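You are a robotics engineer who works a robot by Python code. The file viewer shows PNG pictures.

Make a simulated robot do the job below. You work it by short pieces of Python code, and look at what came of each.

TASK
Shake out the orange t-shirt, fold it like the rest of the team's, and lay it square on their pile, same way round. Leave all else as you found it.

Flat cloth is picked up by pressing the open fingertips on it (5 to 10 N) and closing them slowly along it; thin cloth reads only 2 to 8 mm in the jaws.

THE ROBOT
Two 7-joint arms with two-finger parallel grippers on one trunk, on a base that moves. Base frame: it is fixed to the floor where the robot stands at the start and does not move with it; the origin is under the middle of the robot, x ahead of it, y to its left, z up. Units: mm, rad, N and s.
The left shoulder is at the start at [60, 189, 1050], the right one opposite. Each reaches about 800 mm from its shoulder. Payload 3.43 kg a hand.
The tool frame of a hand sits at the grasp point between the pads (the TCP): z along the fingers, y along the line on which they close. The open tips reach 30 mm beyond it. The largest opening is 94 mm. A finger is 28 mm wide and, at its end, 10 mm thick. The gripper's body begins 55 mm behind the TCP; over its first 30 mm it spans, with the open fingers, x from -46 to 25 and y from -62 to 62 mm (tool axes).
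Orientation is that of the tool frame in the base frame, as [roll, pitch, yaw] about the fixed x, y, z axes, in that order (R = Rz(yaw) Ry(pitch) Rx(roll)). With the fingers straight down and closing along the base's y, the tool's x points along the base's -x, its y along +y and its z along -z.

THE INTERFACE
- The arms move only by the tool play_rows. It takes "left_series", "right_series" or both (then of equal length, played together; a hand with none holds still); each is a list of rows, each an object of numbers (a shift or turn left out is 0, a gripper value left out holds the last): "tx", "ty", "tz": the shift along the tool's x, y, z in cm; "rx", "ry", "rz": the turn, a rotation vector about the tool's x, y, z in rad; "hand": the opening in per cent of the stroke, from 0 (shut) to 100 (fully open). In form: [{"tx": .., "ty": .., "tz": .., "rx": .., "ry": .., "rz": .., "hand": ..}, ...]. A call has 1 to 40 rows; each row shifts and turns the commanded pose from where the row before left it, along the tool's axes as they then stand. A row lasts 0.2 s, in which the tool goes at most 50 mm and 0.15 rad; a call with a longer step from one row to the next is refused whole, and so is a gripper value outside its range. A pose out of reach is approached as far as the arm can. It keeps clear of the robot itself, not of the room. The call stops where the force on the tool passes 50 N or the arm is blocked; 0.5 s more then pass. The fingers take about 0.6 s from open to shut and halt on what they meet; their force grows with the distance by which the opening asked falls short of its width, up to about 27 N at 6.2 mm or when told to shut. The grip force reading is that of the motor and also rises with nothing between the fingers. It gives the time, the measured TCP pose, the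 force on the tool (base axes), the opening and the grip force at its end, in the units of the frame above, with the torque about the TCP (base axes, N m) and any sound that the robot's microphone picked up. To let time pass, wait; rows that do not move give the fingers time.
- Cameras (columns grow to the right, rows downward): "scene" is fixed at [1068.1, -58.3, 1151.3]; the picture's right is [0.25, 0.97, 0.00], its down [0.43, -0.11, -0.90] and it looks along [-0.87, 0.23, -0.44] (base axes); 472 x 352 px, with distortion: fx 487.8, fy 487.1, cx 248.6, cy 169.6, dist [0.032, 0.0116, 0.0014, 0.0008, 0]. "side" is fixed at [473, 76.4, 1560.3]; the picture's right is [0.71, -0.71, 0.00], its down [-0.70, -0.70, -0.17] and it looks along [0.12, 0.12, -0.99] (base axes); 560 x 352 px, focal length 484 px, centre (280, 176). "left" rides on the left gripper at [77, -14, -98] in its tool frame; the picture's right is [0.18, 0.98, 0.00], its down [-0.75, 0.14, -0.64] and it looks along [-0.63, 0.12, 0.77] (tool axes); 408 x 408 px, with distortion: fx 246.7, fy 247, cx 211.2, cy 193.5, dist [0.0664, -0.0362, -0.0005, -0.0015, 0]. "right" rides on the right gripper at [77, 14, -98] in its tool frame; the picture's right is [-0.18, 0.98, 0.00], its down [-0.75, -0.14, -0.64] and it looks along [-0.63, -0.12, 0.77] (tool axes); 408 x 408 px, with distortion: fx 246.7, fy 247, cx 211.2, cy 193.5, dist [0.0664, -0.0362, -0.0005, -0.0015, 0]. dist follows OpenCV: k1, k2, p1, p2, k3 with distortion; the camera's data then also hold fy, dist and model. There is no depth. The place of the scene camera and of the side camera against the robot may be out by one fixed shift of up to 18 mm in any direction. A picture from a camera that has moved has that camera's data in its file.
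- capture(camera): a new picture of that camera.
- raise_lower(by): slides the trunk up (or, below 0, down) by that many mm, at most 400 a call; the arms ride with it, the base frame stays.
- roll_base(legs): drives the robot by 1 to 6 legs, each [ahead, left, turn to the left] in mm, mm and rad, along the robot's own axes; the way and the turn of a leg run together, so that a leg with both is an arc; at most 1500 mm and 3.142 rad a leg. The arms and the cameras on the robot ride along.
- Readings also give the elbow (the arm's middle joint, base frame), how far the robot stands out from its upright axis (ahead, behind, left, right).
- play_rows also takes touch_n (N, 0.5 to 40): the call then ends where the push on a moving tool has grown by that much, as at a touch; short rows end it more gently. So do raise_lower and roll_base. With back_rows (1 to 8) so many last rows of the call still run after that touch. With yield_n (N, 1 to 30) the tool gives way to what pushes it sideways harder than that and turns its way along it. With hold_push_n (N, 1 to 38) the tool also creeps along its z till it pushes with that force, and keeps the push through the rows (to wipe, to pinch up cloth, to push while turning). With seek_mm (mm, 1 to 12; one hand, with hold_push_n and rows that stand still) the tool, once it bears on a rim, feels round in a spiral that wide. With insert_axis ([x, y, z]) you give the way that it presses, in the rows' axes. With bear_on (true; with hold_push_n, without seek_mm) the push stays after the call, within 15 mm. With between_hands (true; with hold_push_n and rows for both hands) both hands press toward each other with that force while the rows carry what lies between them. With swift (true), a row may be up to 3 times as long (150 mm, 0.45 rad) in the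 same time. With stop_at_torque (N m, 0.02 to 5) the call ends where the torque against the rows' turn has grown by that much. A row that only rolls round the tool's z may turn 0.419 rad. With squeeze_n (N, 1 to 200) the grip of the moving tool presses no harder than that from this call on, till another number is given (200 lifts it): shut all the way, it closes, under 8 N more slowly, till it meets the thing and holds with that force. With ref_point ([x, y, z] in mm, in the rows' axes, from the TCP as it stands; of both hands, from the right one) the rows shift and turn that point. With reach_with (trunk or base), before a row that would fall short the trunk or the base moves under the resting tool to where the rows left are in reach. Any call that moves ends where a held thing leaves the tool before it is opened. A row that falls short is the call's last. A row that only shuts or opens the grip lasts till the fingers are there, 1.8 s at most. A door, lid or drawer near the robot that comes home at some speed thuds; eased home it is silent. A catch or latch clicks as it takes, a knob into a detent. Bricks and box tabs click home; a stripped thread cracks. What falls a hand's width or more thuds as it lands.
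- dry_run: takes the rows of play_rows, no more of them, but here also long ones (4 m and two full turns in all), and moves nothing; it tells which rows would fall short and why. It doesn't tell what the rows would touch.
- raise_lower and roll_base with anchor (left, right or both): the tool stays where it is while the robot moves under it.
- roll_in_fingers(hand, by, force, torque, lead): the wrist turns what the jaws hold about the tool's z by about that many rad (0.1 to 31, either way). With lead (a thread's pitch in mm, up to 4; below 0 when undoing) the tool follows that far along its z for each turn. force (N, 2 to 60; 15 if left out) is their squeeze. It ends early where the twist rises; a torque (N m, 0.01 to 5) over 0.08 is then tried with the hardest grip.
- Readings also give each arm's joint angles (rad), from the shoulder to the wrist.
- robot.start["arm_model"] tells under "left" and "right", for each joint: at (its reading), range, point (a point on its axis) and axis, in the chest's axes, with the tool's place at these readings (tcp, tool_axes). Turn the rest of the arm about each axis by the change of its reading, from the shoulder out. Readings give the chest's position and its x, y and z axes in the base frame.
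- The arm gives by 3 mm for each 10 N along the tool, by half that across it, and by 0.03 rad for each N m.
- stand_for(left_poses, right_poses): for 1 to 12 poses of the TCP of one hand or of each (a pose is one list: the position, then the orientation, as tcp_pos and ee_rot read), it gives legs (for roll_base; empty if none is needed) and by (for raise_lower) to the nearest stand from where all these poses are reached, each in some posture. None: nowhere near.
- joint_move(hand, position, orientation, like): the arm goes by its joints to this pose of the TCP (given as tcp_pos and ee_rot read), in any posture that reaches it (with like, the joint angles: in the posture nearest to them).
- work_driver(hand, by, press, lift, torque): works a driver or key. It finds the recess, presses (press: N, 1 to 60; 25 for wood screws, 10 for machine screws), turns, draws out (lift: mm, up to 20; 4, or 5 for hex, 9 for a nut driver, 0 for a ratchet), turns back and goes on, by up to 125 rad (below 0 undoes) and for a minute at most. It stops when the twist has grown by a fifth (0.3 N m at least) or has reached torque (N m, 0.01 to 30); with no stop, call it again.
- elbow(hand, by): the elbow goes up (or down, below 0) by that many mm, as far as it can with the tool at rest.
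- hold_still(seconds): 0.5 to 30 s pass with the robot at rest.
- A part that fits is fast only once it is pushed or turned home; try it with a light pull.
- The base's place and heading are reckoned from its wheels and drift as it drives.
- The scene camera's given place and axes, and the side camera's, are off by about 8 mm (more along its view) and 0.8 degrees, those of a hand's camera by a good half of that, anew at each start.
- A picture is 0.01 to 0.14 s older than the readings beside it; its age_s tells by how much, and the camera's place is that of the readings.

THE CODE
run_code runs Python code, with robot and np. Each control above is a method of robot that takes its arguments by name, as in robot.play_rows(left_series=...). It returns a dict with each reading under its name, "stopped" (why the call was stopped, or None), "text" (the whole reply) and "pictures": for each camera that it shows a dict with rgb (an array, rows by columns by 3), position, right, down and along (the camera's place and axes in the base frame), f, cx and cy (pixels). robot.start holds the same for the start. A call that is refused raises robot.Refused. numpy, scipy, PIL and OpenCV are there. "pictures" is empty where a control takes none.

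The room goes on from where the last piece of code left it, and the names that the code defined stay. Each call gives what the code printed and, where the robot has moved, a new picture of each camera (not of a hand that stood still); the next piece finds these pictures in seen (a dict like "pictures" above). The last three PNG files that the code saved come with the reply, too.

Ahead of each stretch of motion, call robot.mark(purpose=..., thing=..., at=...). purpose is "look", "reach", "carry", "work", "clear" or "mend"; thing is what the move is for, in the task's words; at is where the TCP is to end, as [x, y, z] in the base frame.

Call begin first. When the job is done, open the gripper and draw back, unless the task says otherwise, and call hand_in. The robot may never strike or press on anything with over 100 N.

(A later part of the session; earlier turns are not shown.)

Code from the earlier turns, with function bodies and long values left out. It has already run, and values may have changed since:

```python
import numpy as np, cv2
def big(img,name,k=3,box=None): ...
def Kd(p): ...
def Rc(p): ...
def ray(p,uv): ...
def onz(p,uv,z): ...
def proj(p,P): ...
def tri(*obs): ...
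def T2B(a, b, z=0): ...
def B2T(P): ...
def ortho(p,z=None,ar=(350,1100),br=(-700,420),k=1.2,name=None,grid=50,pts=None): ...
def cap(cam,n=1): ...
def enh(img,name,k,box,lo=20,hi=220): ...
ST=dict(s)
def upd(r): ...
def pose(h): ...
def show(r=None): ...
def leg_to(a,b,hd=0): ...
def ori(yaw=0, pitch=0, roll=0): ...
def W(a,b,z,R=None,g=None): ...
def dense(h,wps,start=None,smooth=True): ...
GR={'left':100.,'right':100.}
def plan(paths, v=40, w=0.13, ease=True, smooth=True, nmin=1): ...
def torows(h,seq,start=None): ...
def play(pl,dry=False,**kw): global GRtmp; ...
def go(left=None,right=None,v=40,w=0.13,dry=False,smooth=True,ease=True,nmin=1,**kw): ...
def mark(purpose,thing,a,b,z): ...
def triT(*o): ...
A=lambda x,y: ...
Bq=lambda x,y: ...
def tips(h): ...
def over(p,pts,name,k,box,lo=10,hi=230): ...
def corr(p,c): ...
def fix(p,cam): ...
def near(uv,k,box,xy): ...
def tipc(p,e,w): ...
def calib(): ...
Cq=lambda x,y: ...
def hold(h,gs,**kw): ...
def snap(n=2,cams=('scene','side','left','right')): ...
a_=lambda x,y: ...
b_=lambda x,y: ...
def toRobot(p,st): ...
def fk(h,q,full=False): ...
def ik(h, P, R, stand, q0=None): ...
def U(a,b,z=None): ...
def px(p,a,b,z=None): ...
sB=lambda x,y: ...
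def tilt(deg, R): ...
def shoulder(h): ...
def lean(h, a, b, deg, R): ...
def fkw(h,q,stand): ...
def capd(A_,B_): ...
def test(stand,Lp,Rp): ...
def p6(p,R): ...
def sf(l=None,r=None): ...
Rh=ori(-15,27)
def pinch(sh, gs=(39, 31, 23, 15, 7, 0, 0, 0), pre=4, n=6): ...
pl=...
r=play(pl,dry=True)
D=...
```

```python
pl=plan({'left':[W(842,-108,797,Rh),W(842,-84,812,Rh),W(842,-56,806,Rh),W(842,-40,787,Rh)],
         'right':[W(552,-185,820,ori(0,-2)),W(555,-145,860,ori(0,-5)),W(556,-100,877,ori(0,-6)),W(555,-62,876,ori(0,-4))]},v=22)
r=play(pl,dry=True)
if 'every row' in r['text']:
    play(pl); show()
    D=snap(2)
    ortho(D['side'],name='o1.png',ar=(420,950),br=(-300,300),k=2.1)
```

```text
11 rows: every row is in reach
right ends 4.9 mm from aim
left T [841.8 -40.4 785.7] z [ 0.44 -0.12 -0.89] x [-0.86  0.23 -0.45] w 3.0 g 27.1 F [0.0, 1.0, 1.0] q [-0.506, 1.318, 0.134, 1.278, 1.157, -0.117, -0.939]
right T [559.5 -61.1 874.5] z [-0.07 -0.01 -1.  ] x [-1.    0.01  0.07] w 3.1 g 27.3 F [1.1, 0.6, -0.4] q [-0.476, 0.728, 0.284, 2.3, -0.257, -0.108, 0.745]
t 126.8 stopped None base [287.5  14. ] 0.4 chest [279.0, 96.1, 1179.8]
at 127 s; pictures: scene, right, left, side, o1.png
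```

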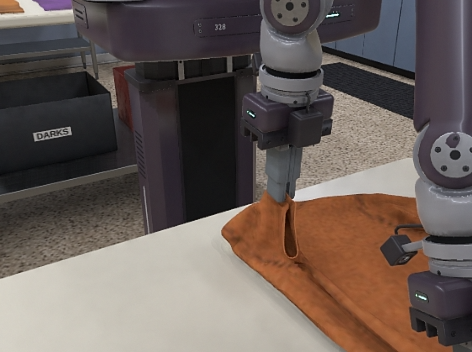

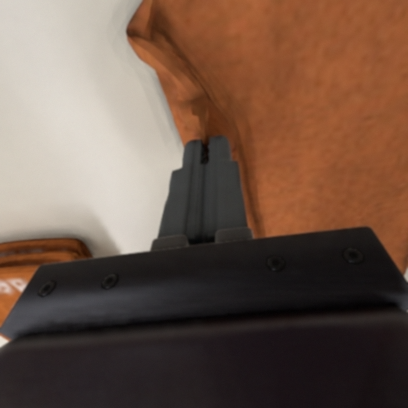

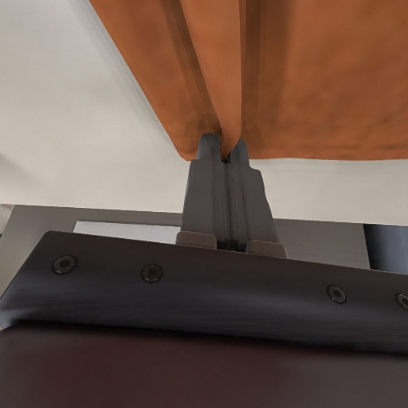

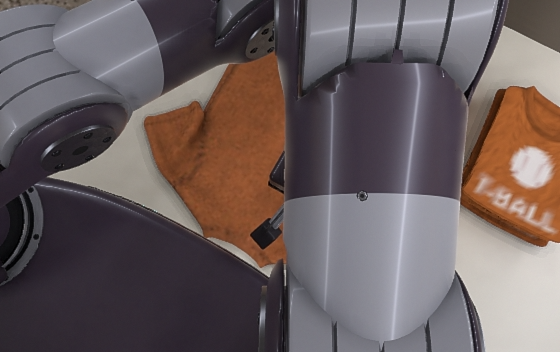

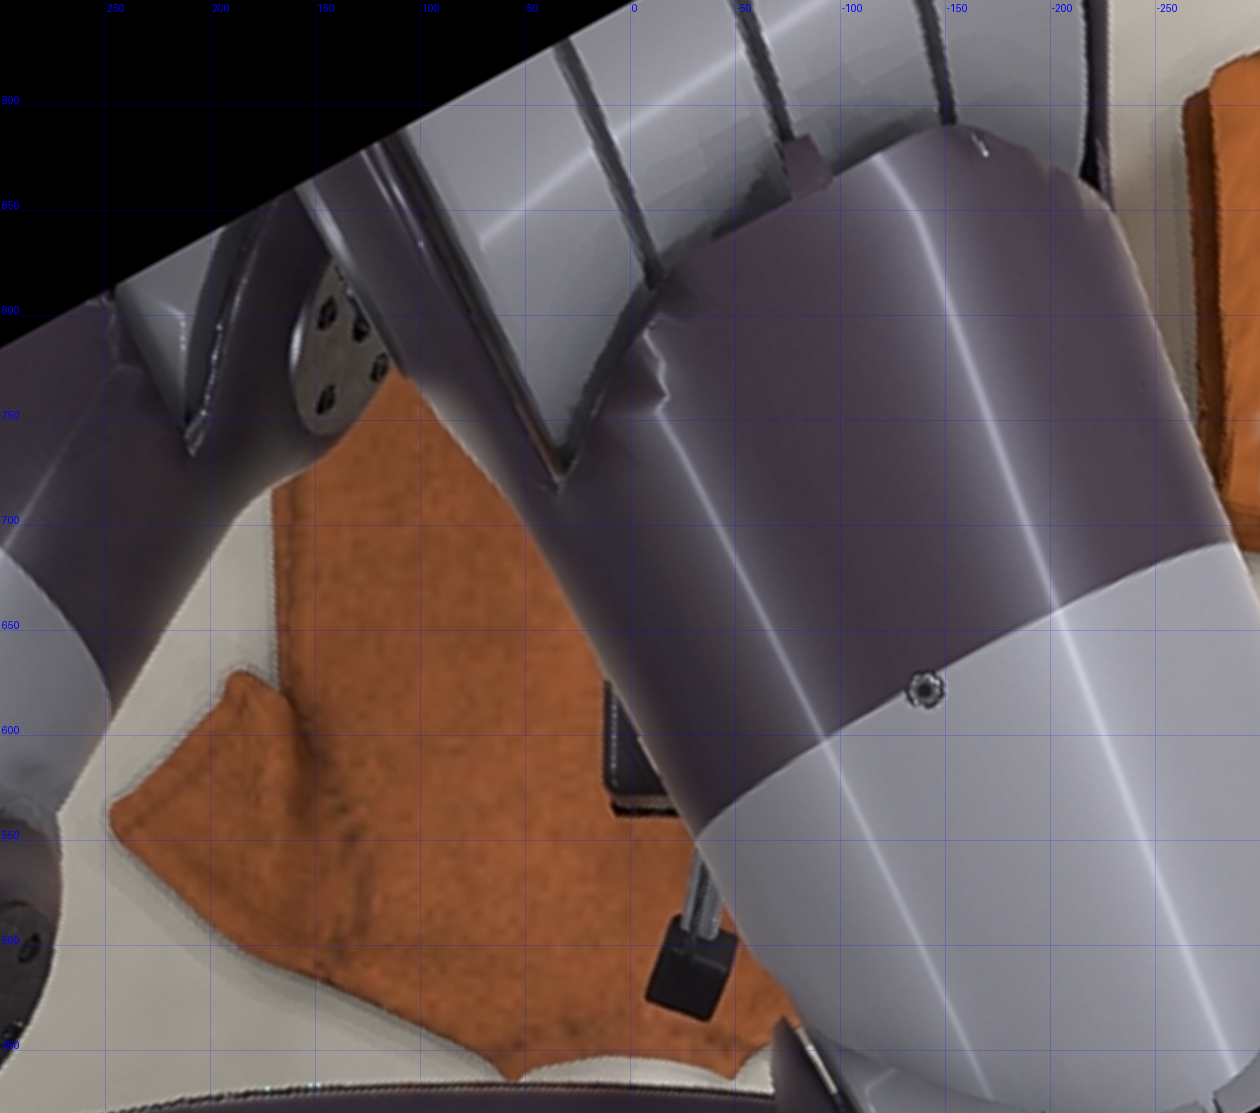

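```python
ortho(D['left'],name='o1.png',ar=(780,920),br=(-120,60),k=5,grid=20,z=748); ortho(D['scene'],name='o2.png',ar=(420,800),br=(-200,200),k=2.6,z=748)
enh(D['scene']['rgb'],'b.png',5,(200,160,440,352))
```

```text
at 127 s; pictures: o1.png, o2.png, b.png
```

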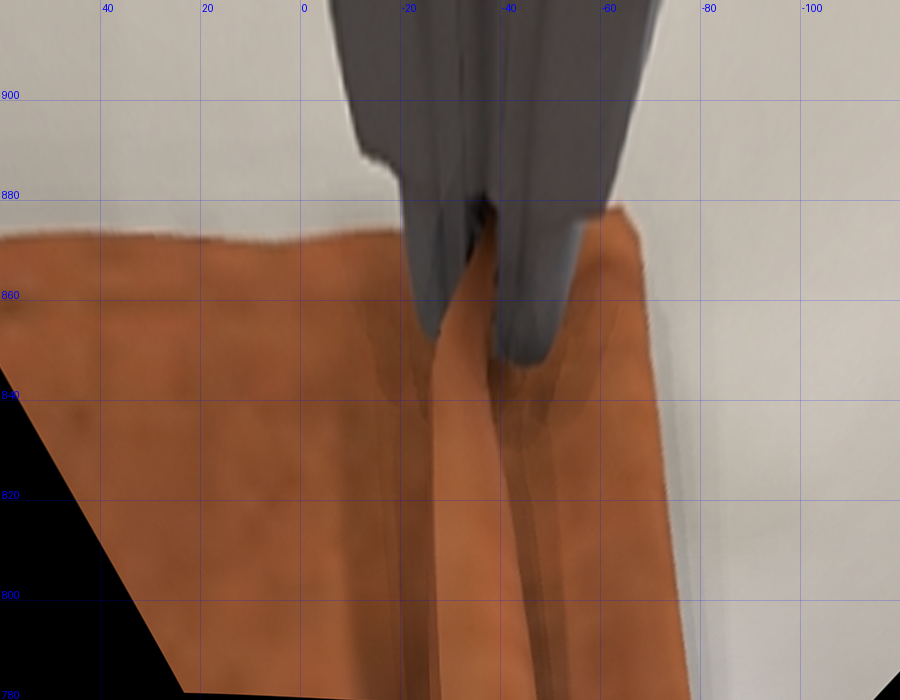

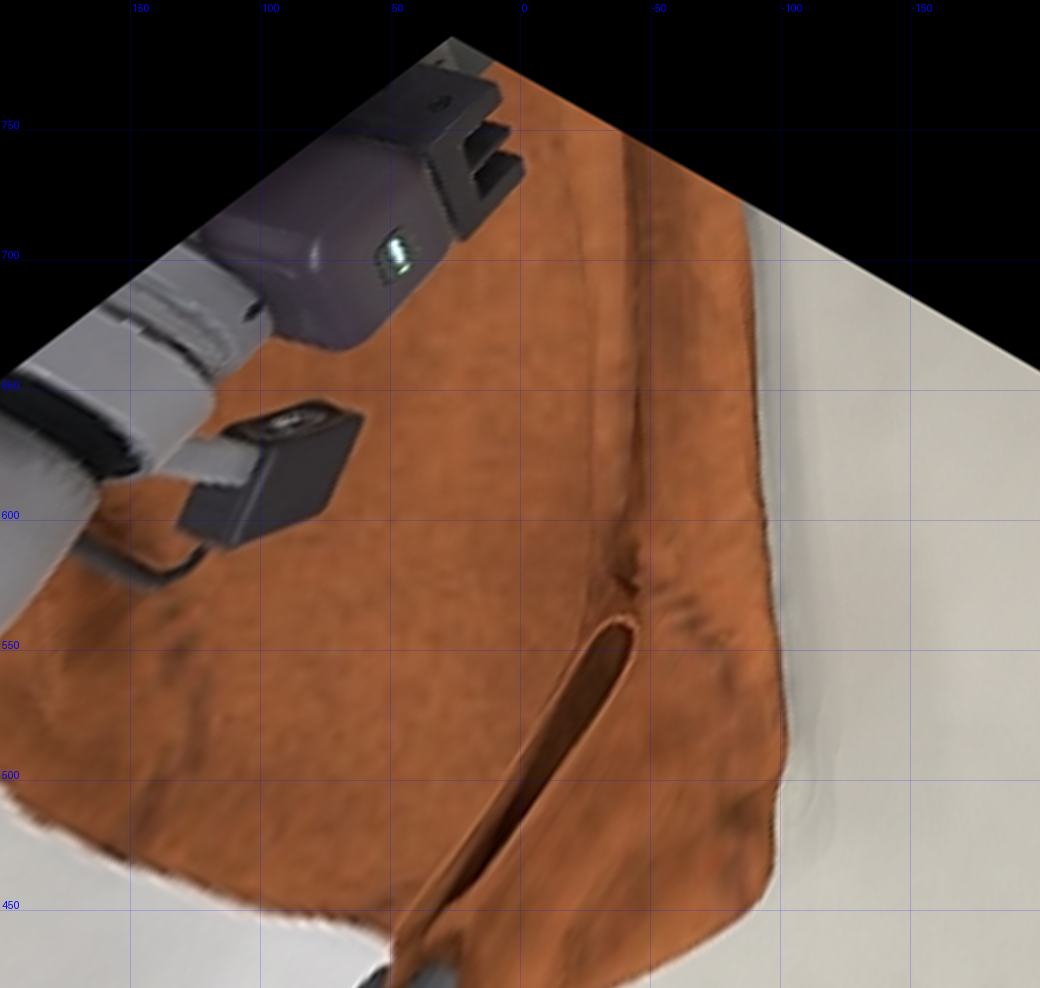

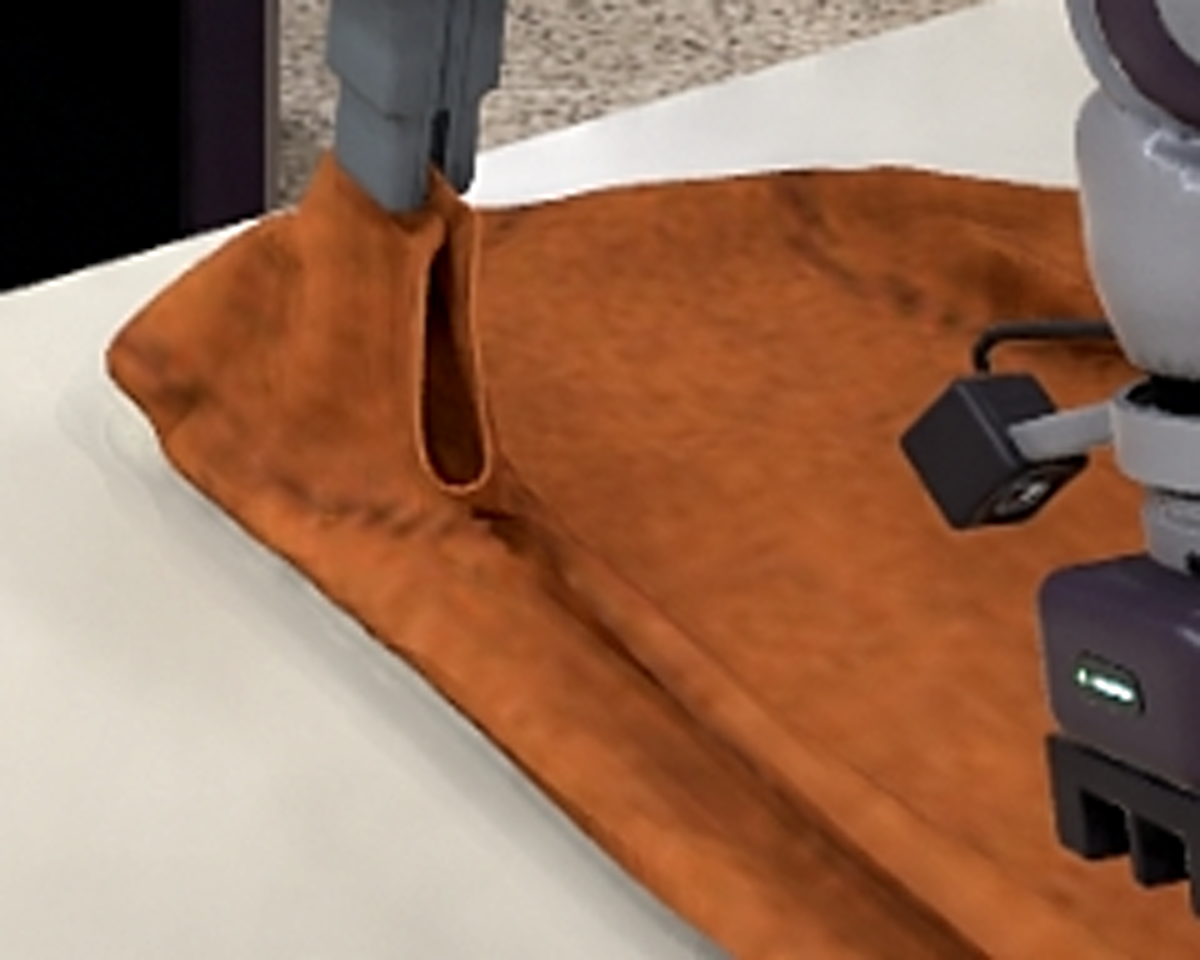

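```python
pl=plan({'left':[W(842,-40,789,Rh,26),W(836,-14,820,Rh,36),W(785,95,865,ori(-10,18),47),W(660,205,862,ori(-3,6),47),W(565,238,825,ori(),47)],
         'right':[W(558,-58,874,ori(0,-4)),W(555,-48,872,ori(0,-3)),W(552,-8,850,ori()),W(551,22,814,ori()),W(551,33,786,ori())]},v=40)
# give the fingers time to open before the hand leaves
pl={h:[(pose(h)[0],pose(h)[1],(15 if h=='left' else None)),(pose(h)[0],pose(h)[1],(24 if h=='left' else None))]+[(p,R,(max(g,26) if h=='left' else None)) for p,R,g in seq] for h,seq in pl.items()}
r=play(pl,dry=True)
if 'every row' in r['text']:
    play(pl); show()
    D=snap(2)
    ortho(D['side'],name='o1.png',ar=(420,950),br=(-300,300),k=2.1); ortho(D['scene'],name='o2.png',ar=(420,800),br=(-200,280),k=2.4,z=748)
```

```text
15 rows: right hand would fall short: row 5 (row 5: the arm would meet the robot's body; short by 12.0 mm and 0.017 rad; the last pose is in reach with the trunk moved by 100.0 mm; with reach_with the robot looks for a place from which the rows are in reach)
at 127 s; pictures: scene, side
```

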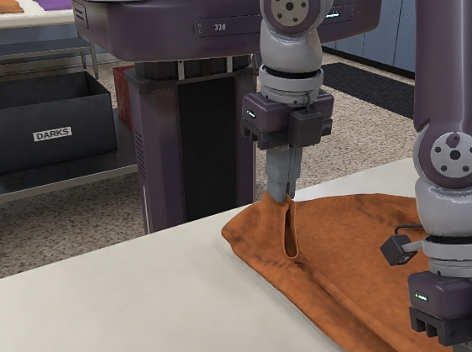

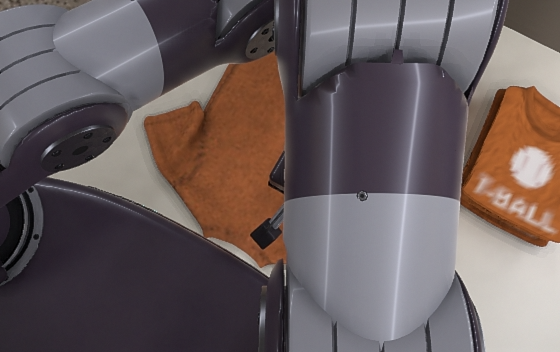

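```python
pl=plan({'left':[W(842,-40,789,Rh,26),W(836,-14,820,Rh,36),W(790,90,865,ori(-10,18),47),W(720,170,865,ori(-6,10),47),W(630,220,855,ori(-2,4),47),W(565,238,825,ori(),47)],
         'right':[W(559,-60,874,ori(0,-4)),W(559,-57,873,ori(0,-4)),W(559,-38,864,ori(0,-5)),W(557,-5,843,ori(0,-4)),W(553,22,812,ori(0,-1)),W(551,33,786,ori())]},v=38)
pl={h:[(pose(h)[0],pose(h)[1],(15 if h=='left' else None)),(pose(h)[0],pose(h)[1],(24 if h=='left' else None))]+[(p,R,(max(g,26) if h=='left' else None)) for p,R,g in seq] for h,seq in pl.items()}
r=play(pl,dry=True)
if 'every row' in r['text']:
    play(pl); show()
    D=snap(2)
    ortho(D['side'],name='o1.png',ar=(420,950),br=(-300,300),k=2.1); ortho(D['scene'],name='o2.png',ar=(420,800),br=(-200,280),k=2.4,z=748)
```

```text
16 rows: every row is in reach
left T [563.6 236.7 823.9] z [-0.  0. -1.] x [-1.  0.  0.] w 43.9 g 0.1 F [-1.0, -0.1, 0.6] q [0.145, 0.14, 1.435, 1.571, 0.735, -0.002, -0.887]
right T [548.1  34.3 786.3] z [-0.    0.01 -1.  ] x [-1. -0.  0.] w 3.1 g 27.2 F [0.4, -0.7, -0.2] q [-0.81, 1.047, 0.271, 2.009, -0.023, -0.19, 0.838]
t 136.4 stopped None base [287.5  14. ] 0.4 chest [277.9, 96.7, 1177.7]
at 136 s; pictures: scene, right, left, side, o1.png, o2.png
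```

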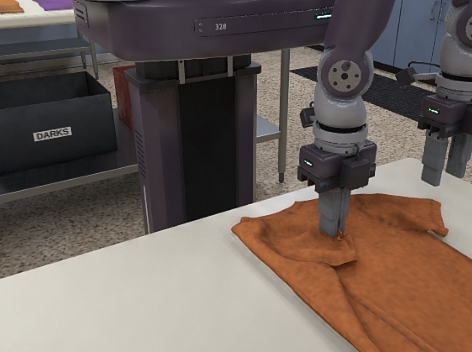

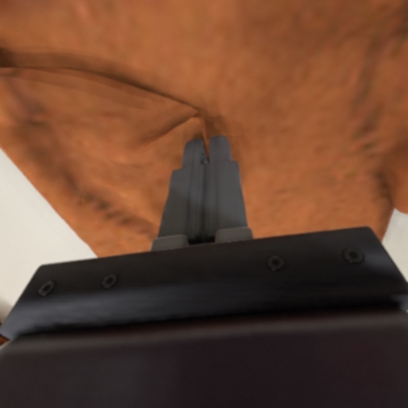

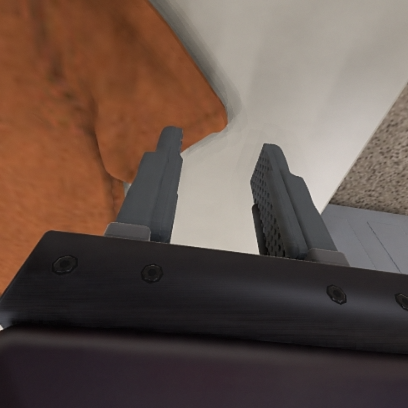

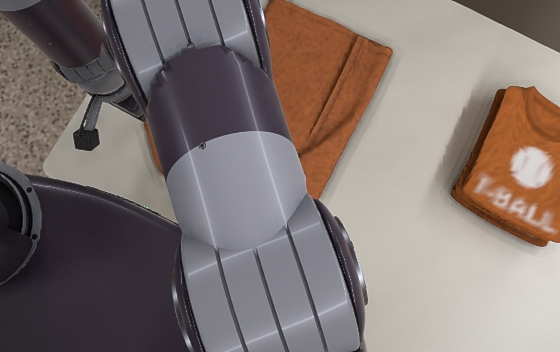

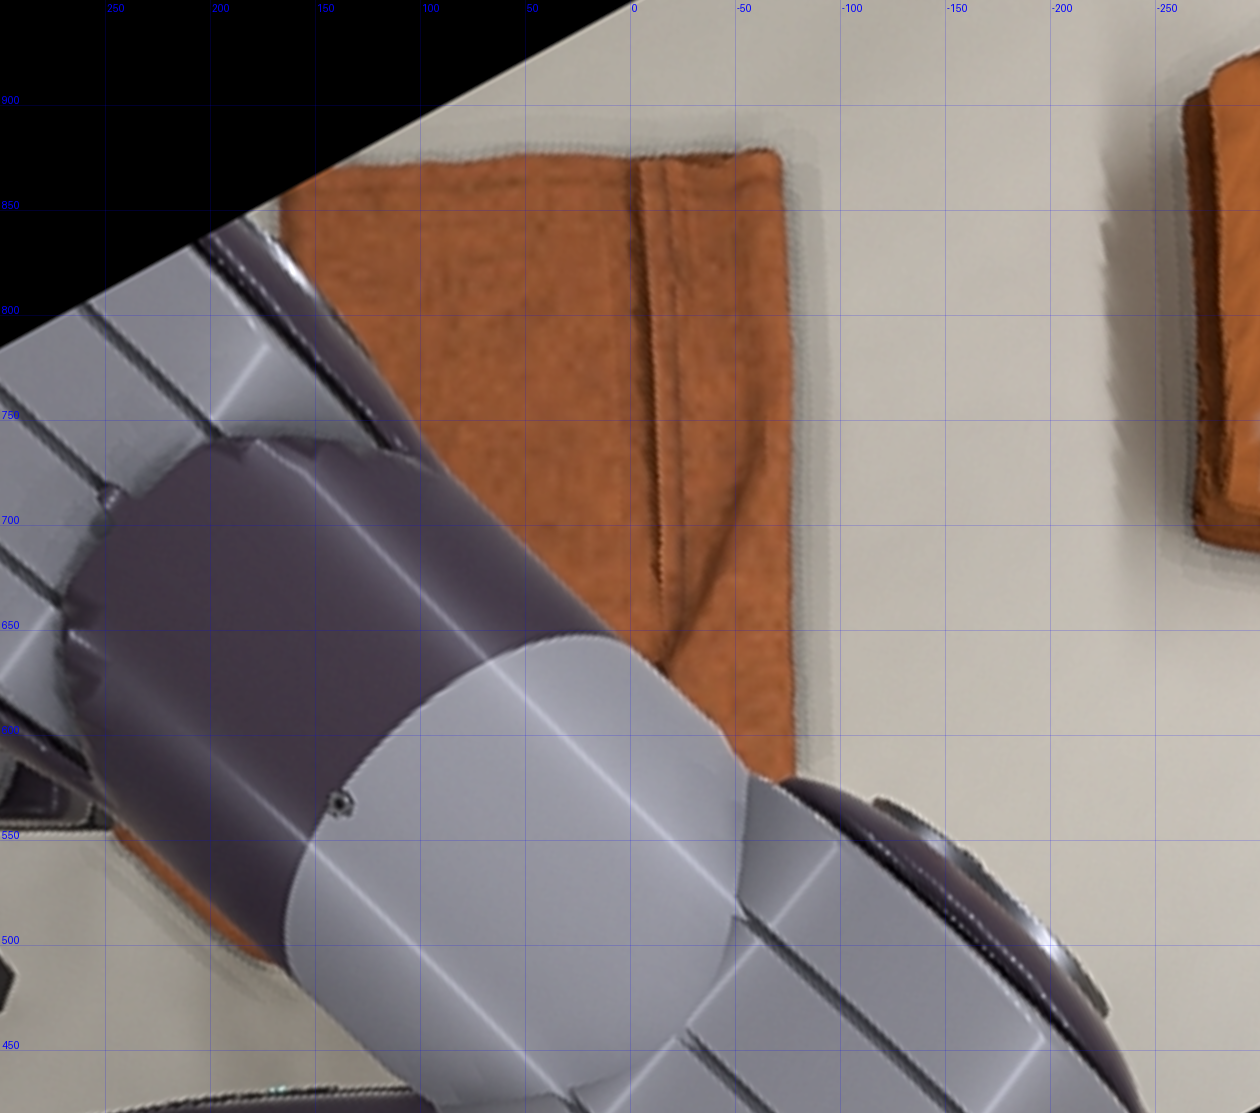

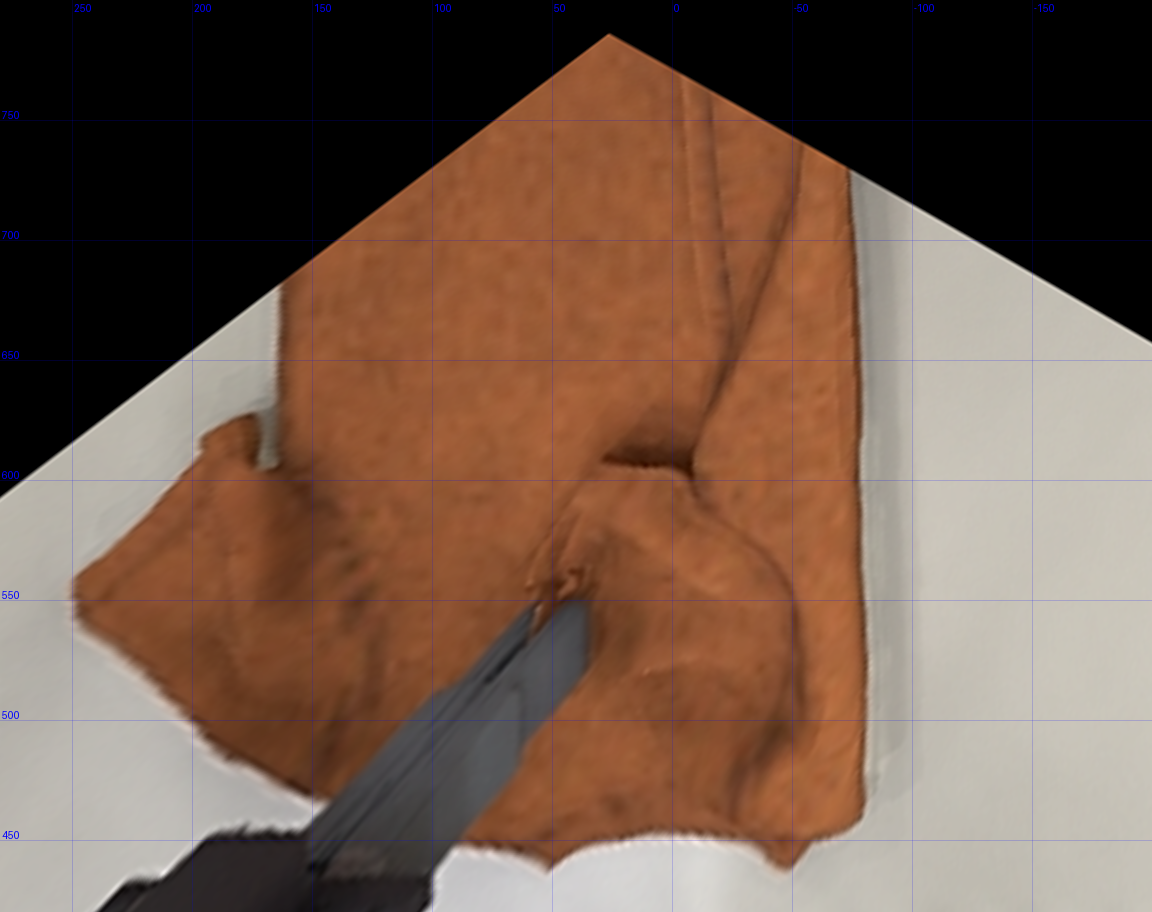

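```python
mark('reach','left side of the t-shirt (sleeve and hem corner)',840,156,775)
Rg=ori(15,27)
pl=plan({'right':[W(550,38,792,ori(),30),W(562,55,825,ori(),40),W(700,90,865,ori(10,10),47),W(825,148,840,Rg,47),W(839,156,795,Rg,47)],
         'left':[W(564,237,824,ori(),47),W(564,237,824,ori(),47),W(564,236,815,ori(),47),W(564,235,805,ori(),47),W(564,233,793,ori(),47)]},v=38)
pl={h:[(pose(h)[0],pose(h)[1],(15 if h=='right' else None)),(pose(h)[0],pose(h)[1],(24 if h=='right' else None))]+[(p,R,(max(g,26) if h=='right' else None)) for p,R,g in seq] for h,seq in pl.items()}
r=play(pl,dry=True)
def aimview(hs=('left','right'),z=744):
    for h in hs:
        tp=tips(h); pts=tp+[0,0,-(tp[:,2].min()-z)]
        over(D[h],pts,h+'.png',3.5,(70,20,340,250),hi=220)
if 'every row' in r['text']:
    play(pl); show()
    D=snap(2); aimview(); ortho(D['scene'],name='o2.png',ar=(420,800),br=(-200,280),k=2.4,z=748)
```

```text
14 rows: every row is in reach
left T [565.9 233.1 793.5] z [ 0.01 -0.   -1.  ] x [-1.    0.   -0.01] w 43.9 g 0.1 F [-0.4, -0.6, -0.1] q [0.124, 0.185, 1.588, 1.361, 0.731, 0.0, -0.864]
right T [842.  157.7 795.5] z [ 0.44  0.11 -0.89] x [-0.86 -0.23 -0.45] w 44.0 g 0.1 F [-0.2, -0.6, -0.4] q [-0.653, 1.59, -0.276, 1.232, 2.278, -0.237, -1.936]
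t 145.9 stopped None base [287.5  14. ] 0.4 chest [277.9, 97.3, 1179.1]
at 146 s; pictures: scene, right, left, side, left.png, right.png, o2.png
```

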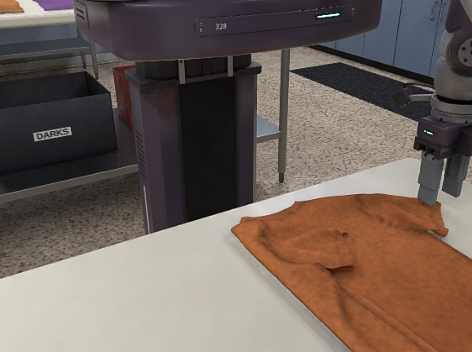

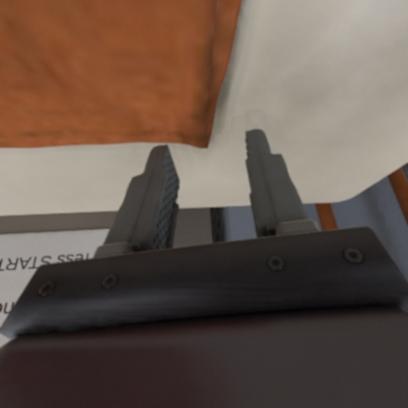

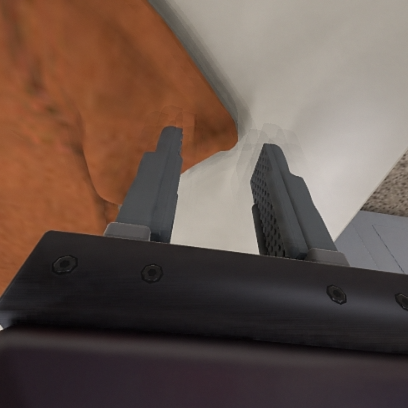

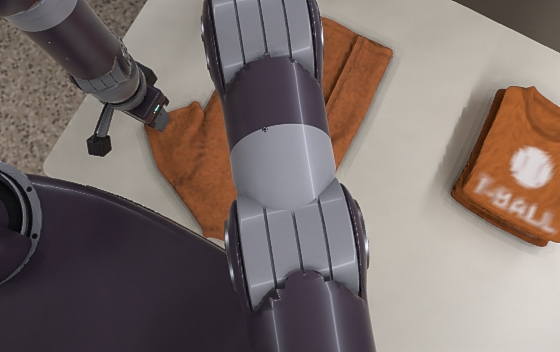

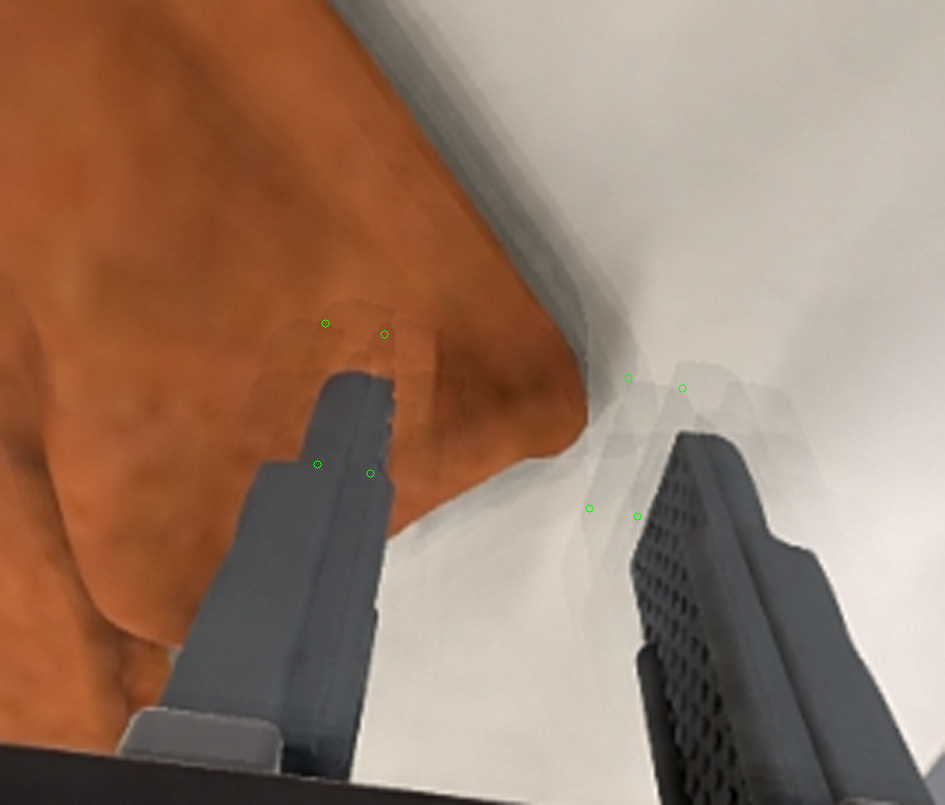

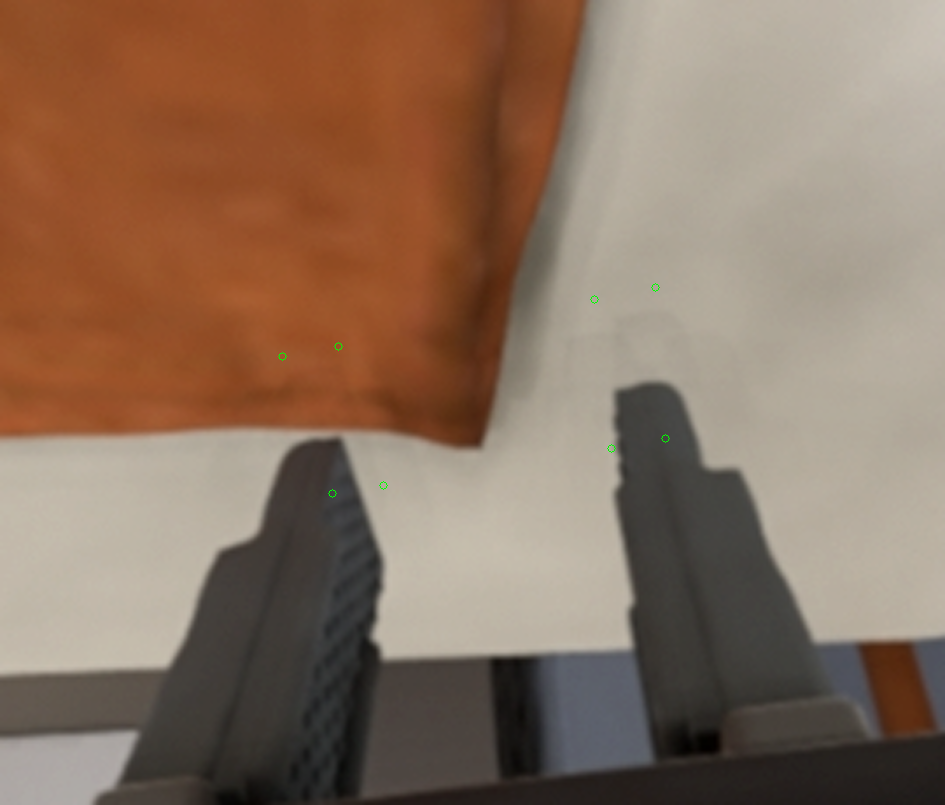

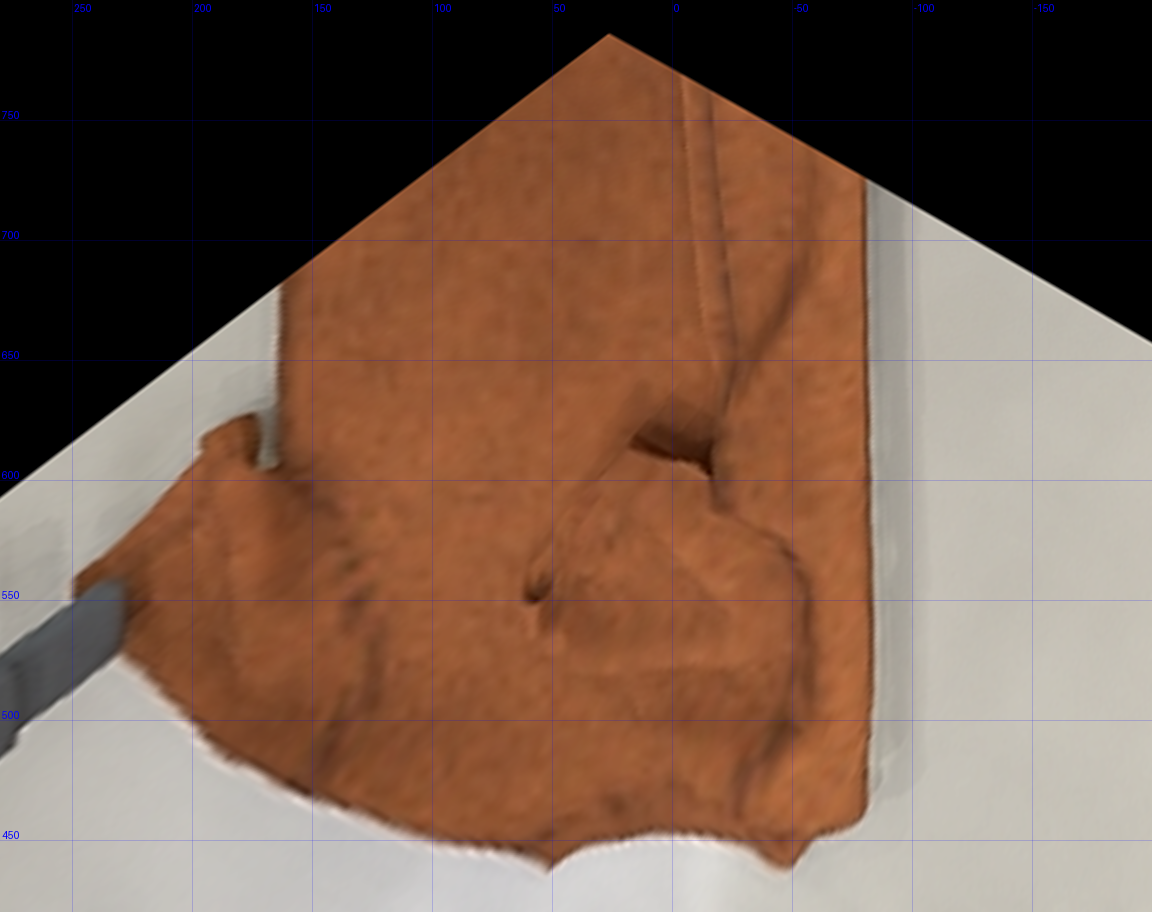

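```python
go(left=[W(565,236,777,ori())],right=[W(838,157,780,Rg)],v=12)
r=pinch({'left':-16,'right':-16}); show()
D=snap(1,('left','right'))
aL=B2T(pose('left')[0])[0]; aR=B2T(pose('right')[0])[0]
pl=plan({'right':[W(aR,131,797,Rg),W(aR,108,811,Rg),W(aR,81,805,Rg),W(aR,65,787,Rg)],
         'left':[W(aL,200,820,ori(0,-1)),W(aL,162,860,ori(0,-3)),W(aL,120,877,ori(0,-4)),W(aL,88,876,ori(0,-3))]},v=22)
r=play(pl,dry=True)
```

```text
left T [565.4 221.7 771.6] z [-0. -0. -1.] x [-1.  0.  0.] w 2.8 g 26.9 F [-0.3, 1.6, 6.7] q [0.075, 0.264, 1.635, 1.241, 0.745, 0.002, -0.829]
right T [842.9 141.8 775.3] z [ 0.44  0.12 -0.89] x [-0.86 -0.23 -0.46] w 2.1 g 26.8 F [-1.3, 0.8, 5.9] q [-0.623, 1.625, -0.262, 1.223, 2.124, -0.19, -1.805]
t 149.8 stopped None base [287.5  14. ] 0.4 chest [277.0, 97.4, 1178.9]
10 rows: every row is in reach
at 150 s; pictures: scene, right, left, side
```

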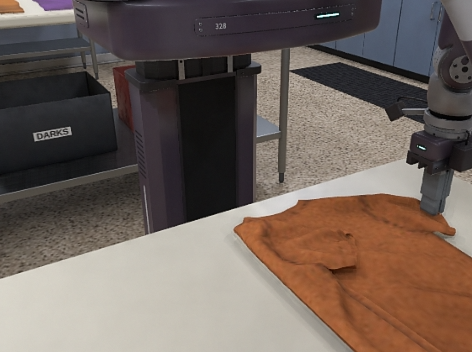

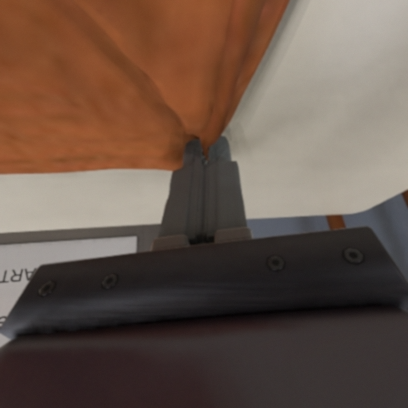

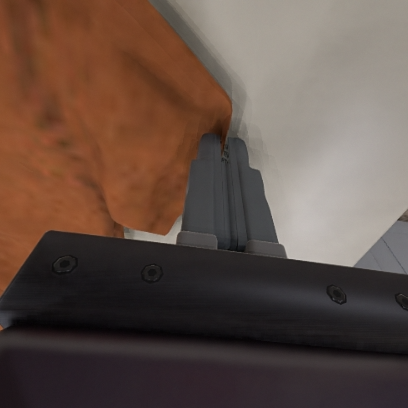

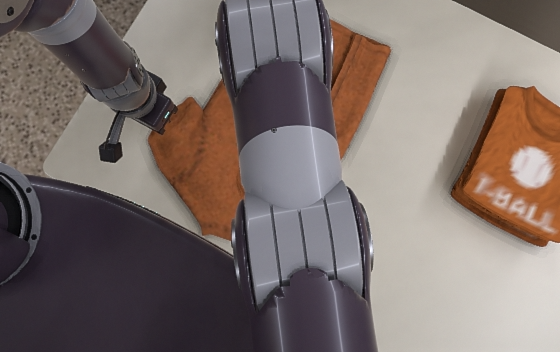

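```python
mark('work','left side of the t-shirt (fold in)',565,-24,792)
play(pl); show()
D=snap(2)
ortho(D['right'],name='o1.png',ar=(780,920),br=(-40,160),k=5,grid=20,z=748); ortho(D['scene'],name='o2.png',ar=(420,800),br=(-200,200),k=2.6,z=748)
ortho(D['side'],name='o3.png',ar=(420,950),br=(-200,250),k=2.1)
```

```text
left T [568.   87.7 874.9] z [-0.05  0.   -1.  ] x [-1.   -0.    0.05] w 2.8 g 26.5 F [0.3, 0.0, 0.0] q [-0.483, 0.447, 0.724, 2.004, 0.972, 0.028, -0.494]
right T [842.8  65.5 785.7] z [ 0.43  0.12 -0.9 ] x [-0.87 -0.23 -0.45] w 2.5 g 26.6 F [-0.7, 0.0, -0.3] q [-0.487, 1.583, -0.407, 1.571, 1.054, -0.12, -0.838]
t 152.3 stopped None base [287.5  14. ] 0.4 chest [278.1, 97.7, 1179.7]
at 153 s; pictures: scene, right, left, side, o1.png, o2.png, o3.png
```

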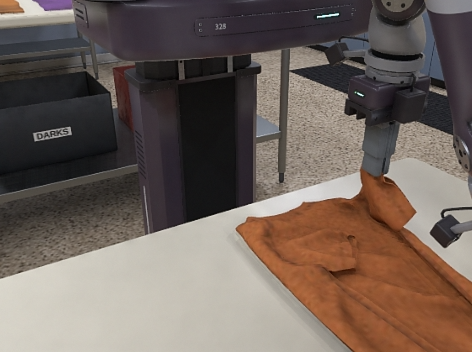

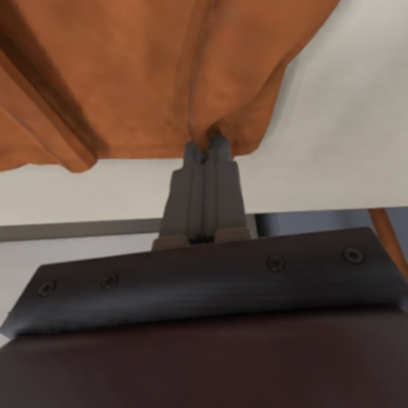

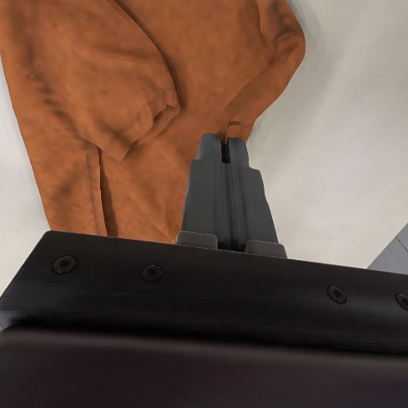

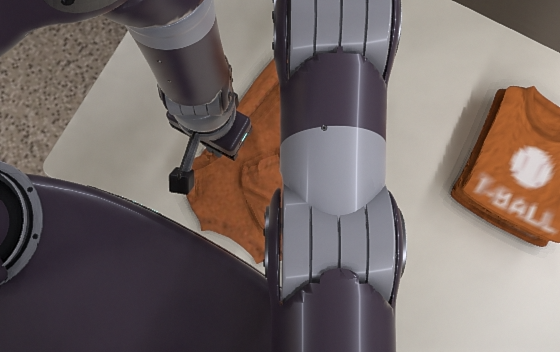

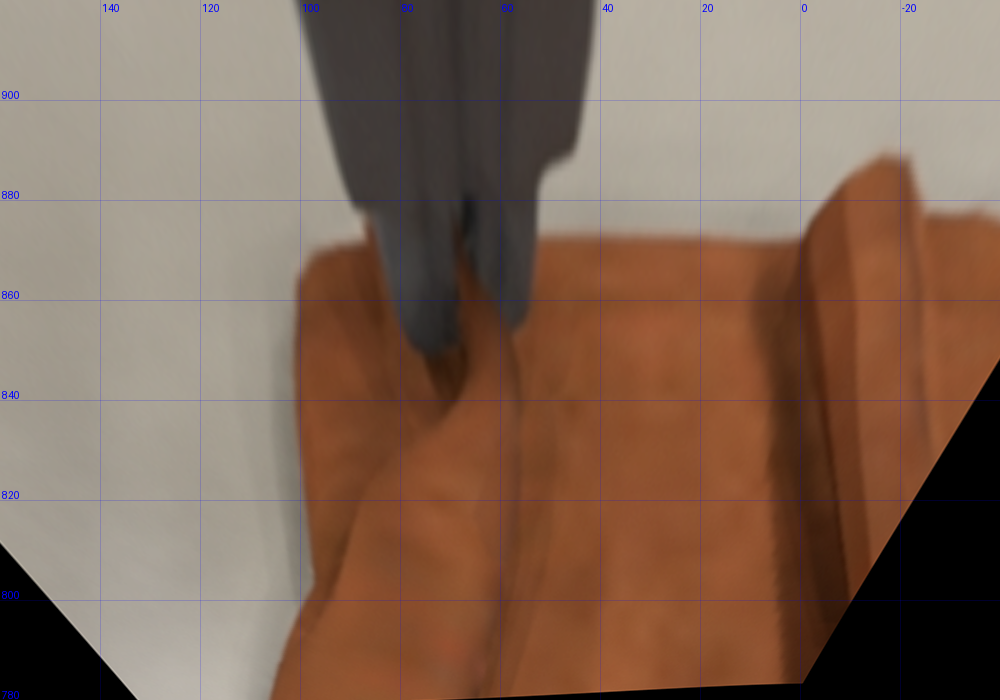

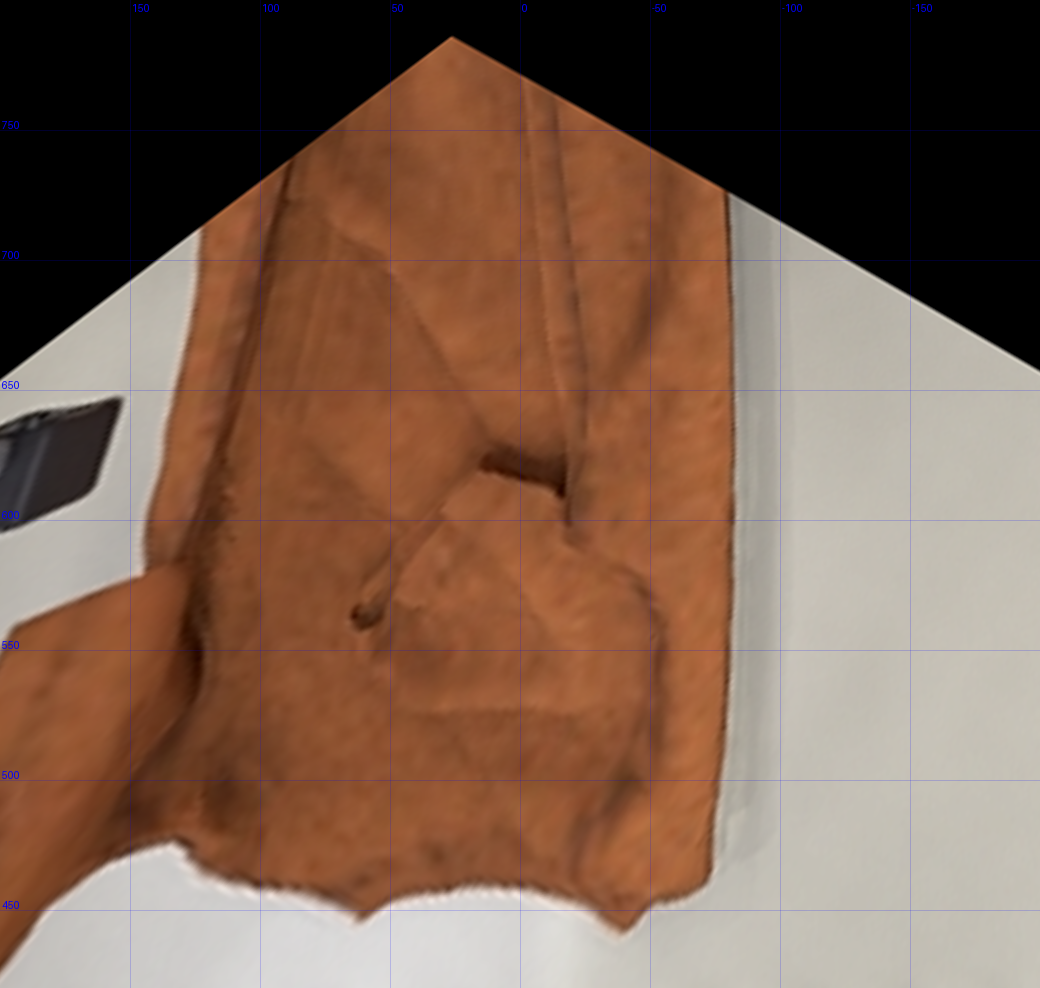

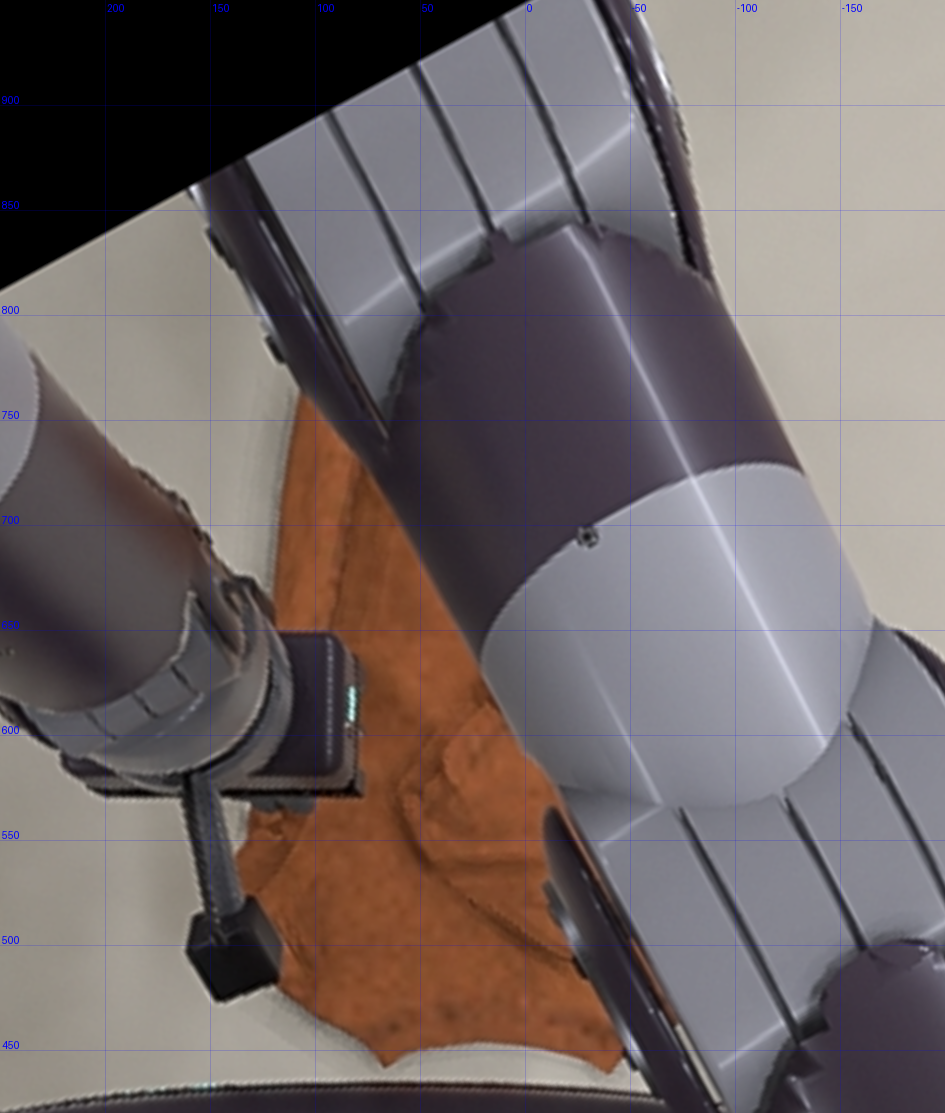

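```python
pl=plan({'left':[W(567,50,862,ori(0,-3,-11)),W(565,15,835,ori(0,-1,-21)),W(563,-8,808,ori(0,0,-27))]},v=22)
r=play(pl,dry=True)
st=(287.5,14,0,1179.7); qr=np.array(ST['right_joint angles']); ql=np.array(ST['left_joint angles'])
print('now',capd(fkw('left',ql,st),fkw('right',qr,st)))
for p,R,g in pl['left'][1::2]+pl['left'][-1:]:
    e,ql=ik('left',p,R,st,ql); print(B2T(p).round(),round(e,1),capd(fkw('left',ql,st),fkw('right',qr,st)),ql.round(2))
```

```text
7 rows: every row is in reach
now (21, (3, 1))
[567.  61. 867.] 0.0 (33, (3, 1)) [-0.46  0.25  1.09  1.72  1.13  0.16 -0.66]
[566.  25. 844.] 0.0 (47, (2, 1)) [-0.47  0.11  1.48  1.39  1.44  0.29 -0.94]
[564.  -2. 816.] 0.0 (49, (2, 1)) [-0.49  0.17  1.66  1.16  1.71  0.39 -1.19]
[563.  -8. 808.] 0.0 (48, (2, 1)) [-0.5   0.22  1.66  1.13  1.8   0.42 -1.28]
at 153 s; pictures: scene, side
```

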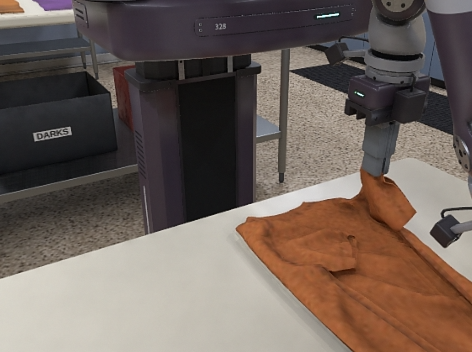

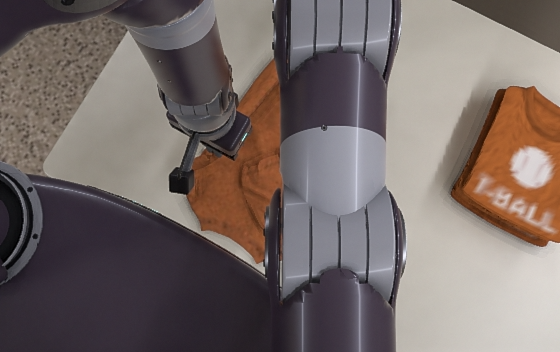

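```python
play(pl); show()
D=snap(2)
ortho(D['right'],name='o1.png',ar=(780,920),br=(-40,160),k=5,grid=20,z=748); enh(D['scene']['rgb'],'b.png',5,(220,150,472,352))
ortho(D['side'],name='o3.png',ar=(420,950),br=(-200,250),k=2.1)
```

```text
left T [560.5  -8.9 807.1] z [-0.   -0.45 -0.89] x [-1.  0.  0.] w 2.8 g 26.7 F [-0.4, -0.1, 0.5] q [-0.531, 0.204, 1.648, 1.176, 1.88, 0.422, -1.337]
right T [842.6  65.3 785.5] z [ 0.43  0.11 -0.89] x [-0.87 -0.23 -0.45] w 2.5 g 26.9 F [0.0, 0.2, 0.3] q [-0.487, 1.518, -0.29, 1.524, 1.025, -0.122, -0.806]
t 154.9 stopped None base [287.5  14. ] 0.4 chest [276.8, 96.0, 1176.9]
at 155 s; pictures: scene, left, side, o1.png, b.png, o3.png
```

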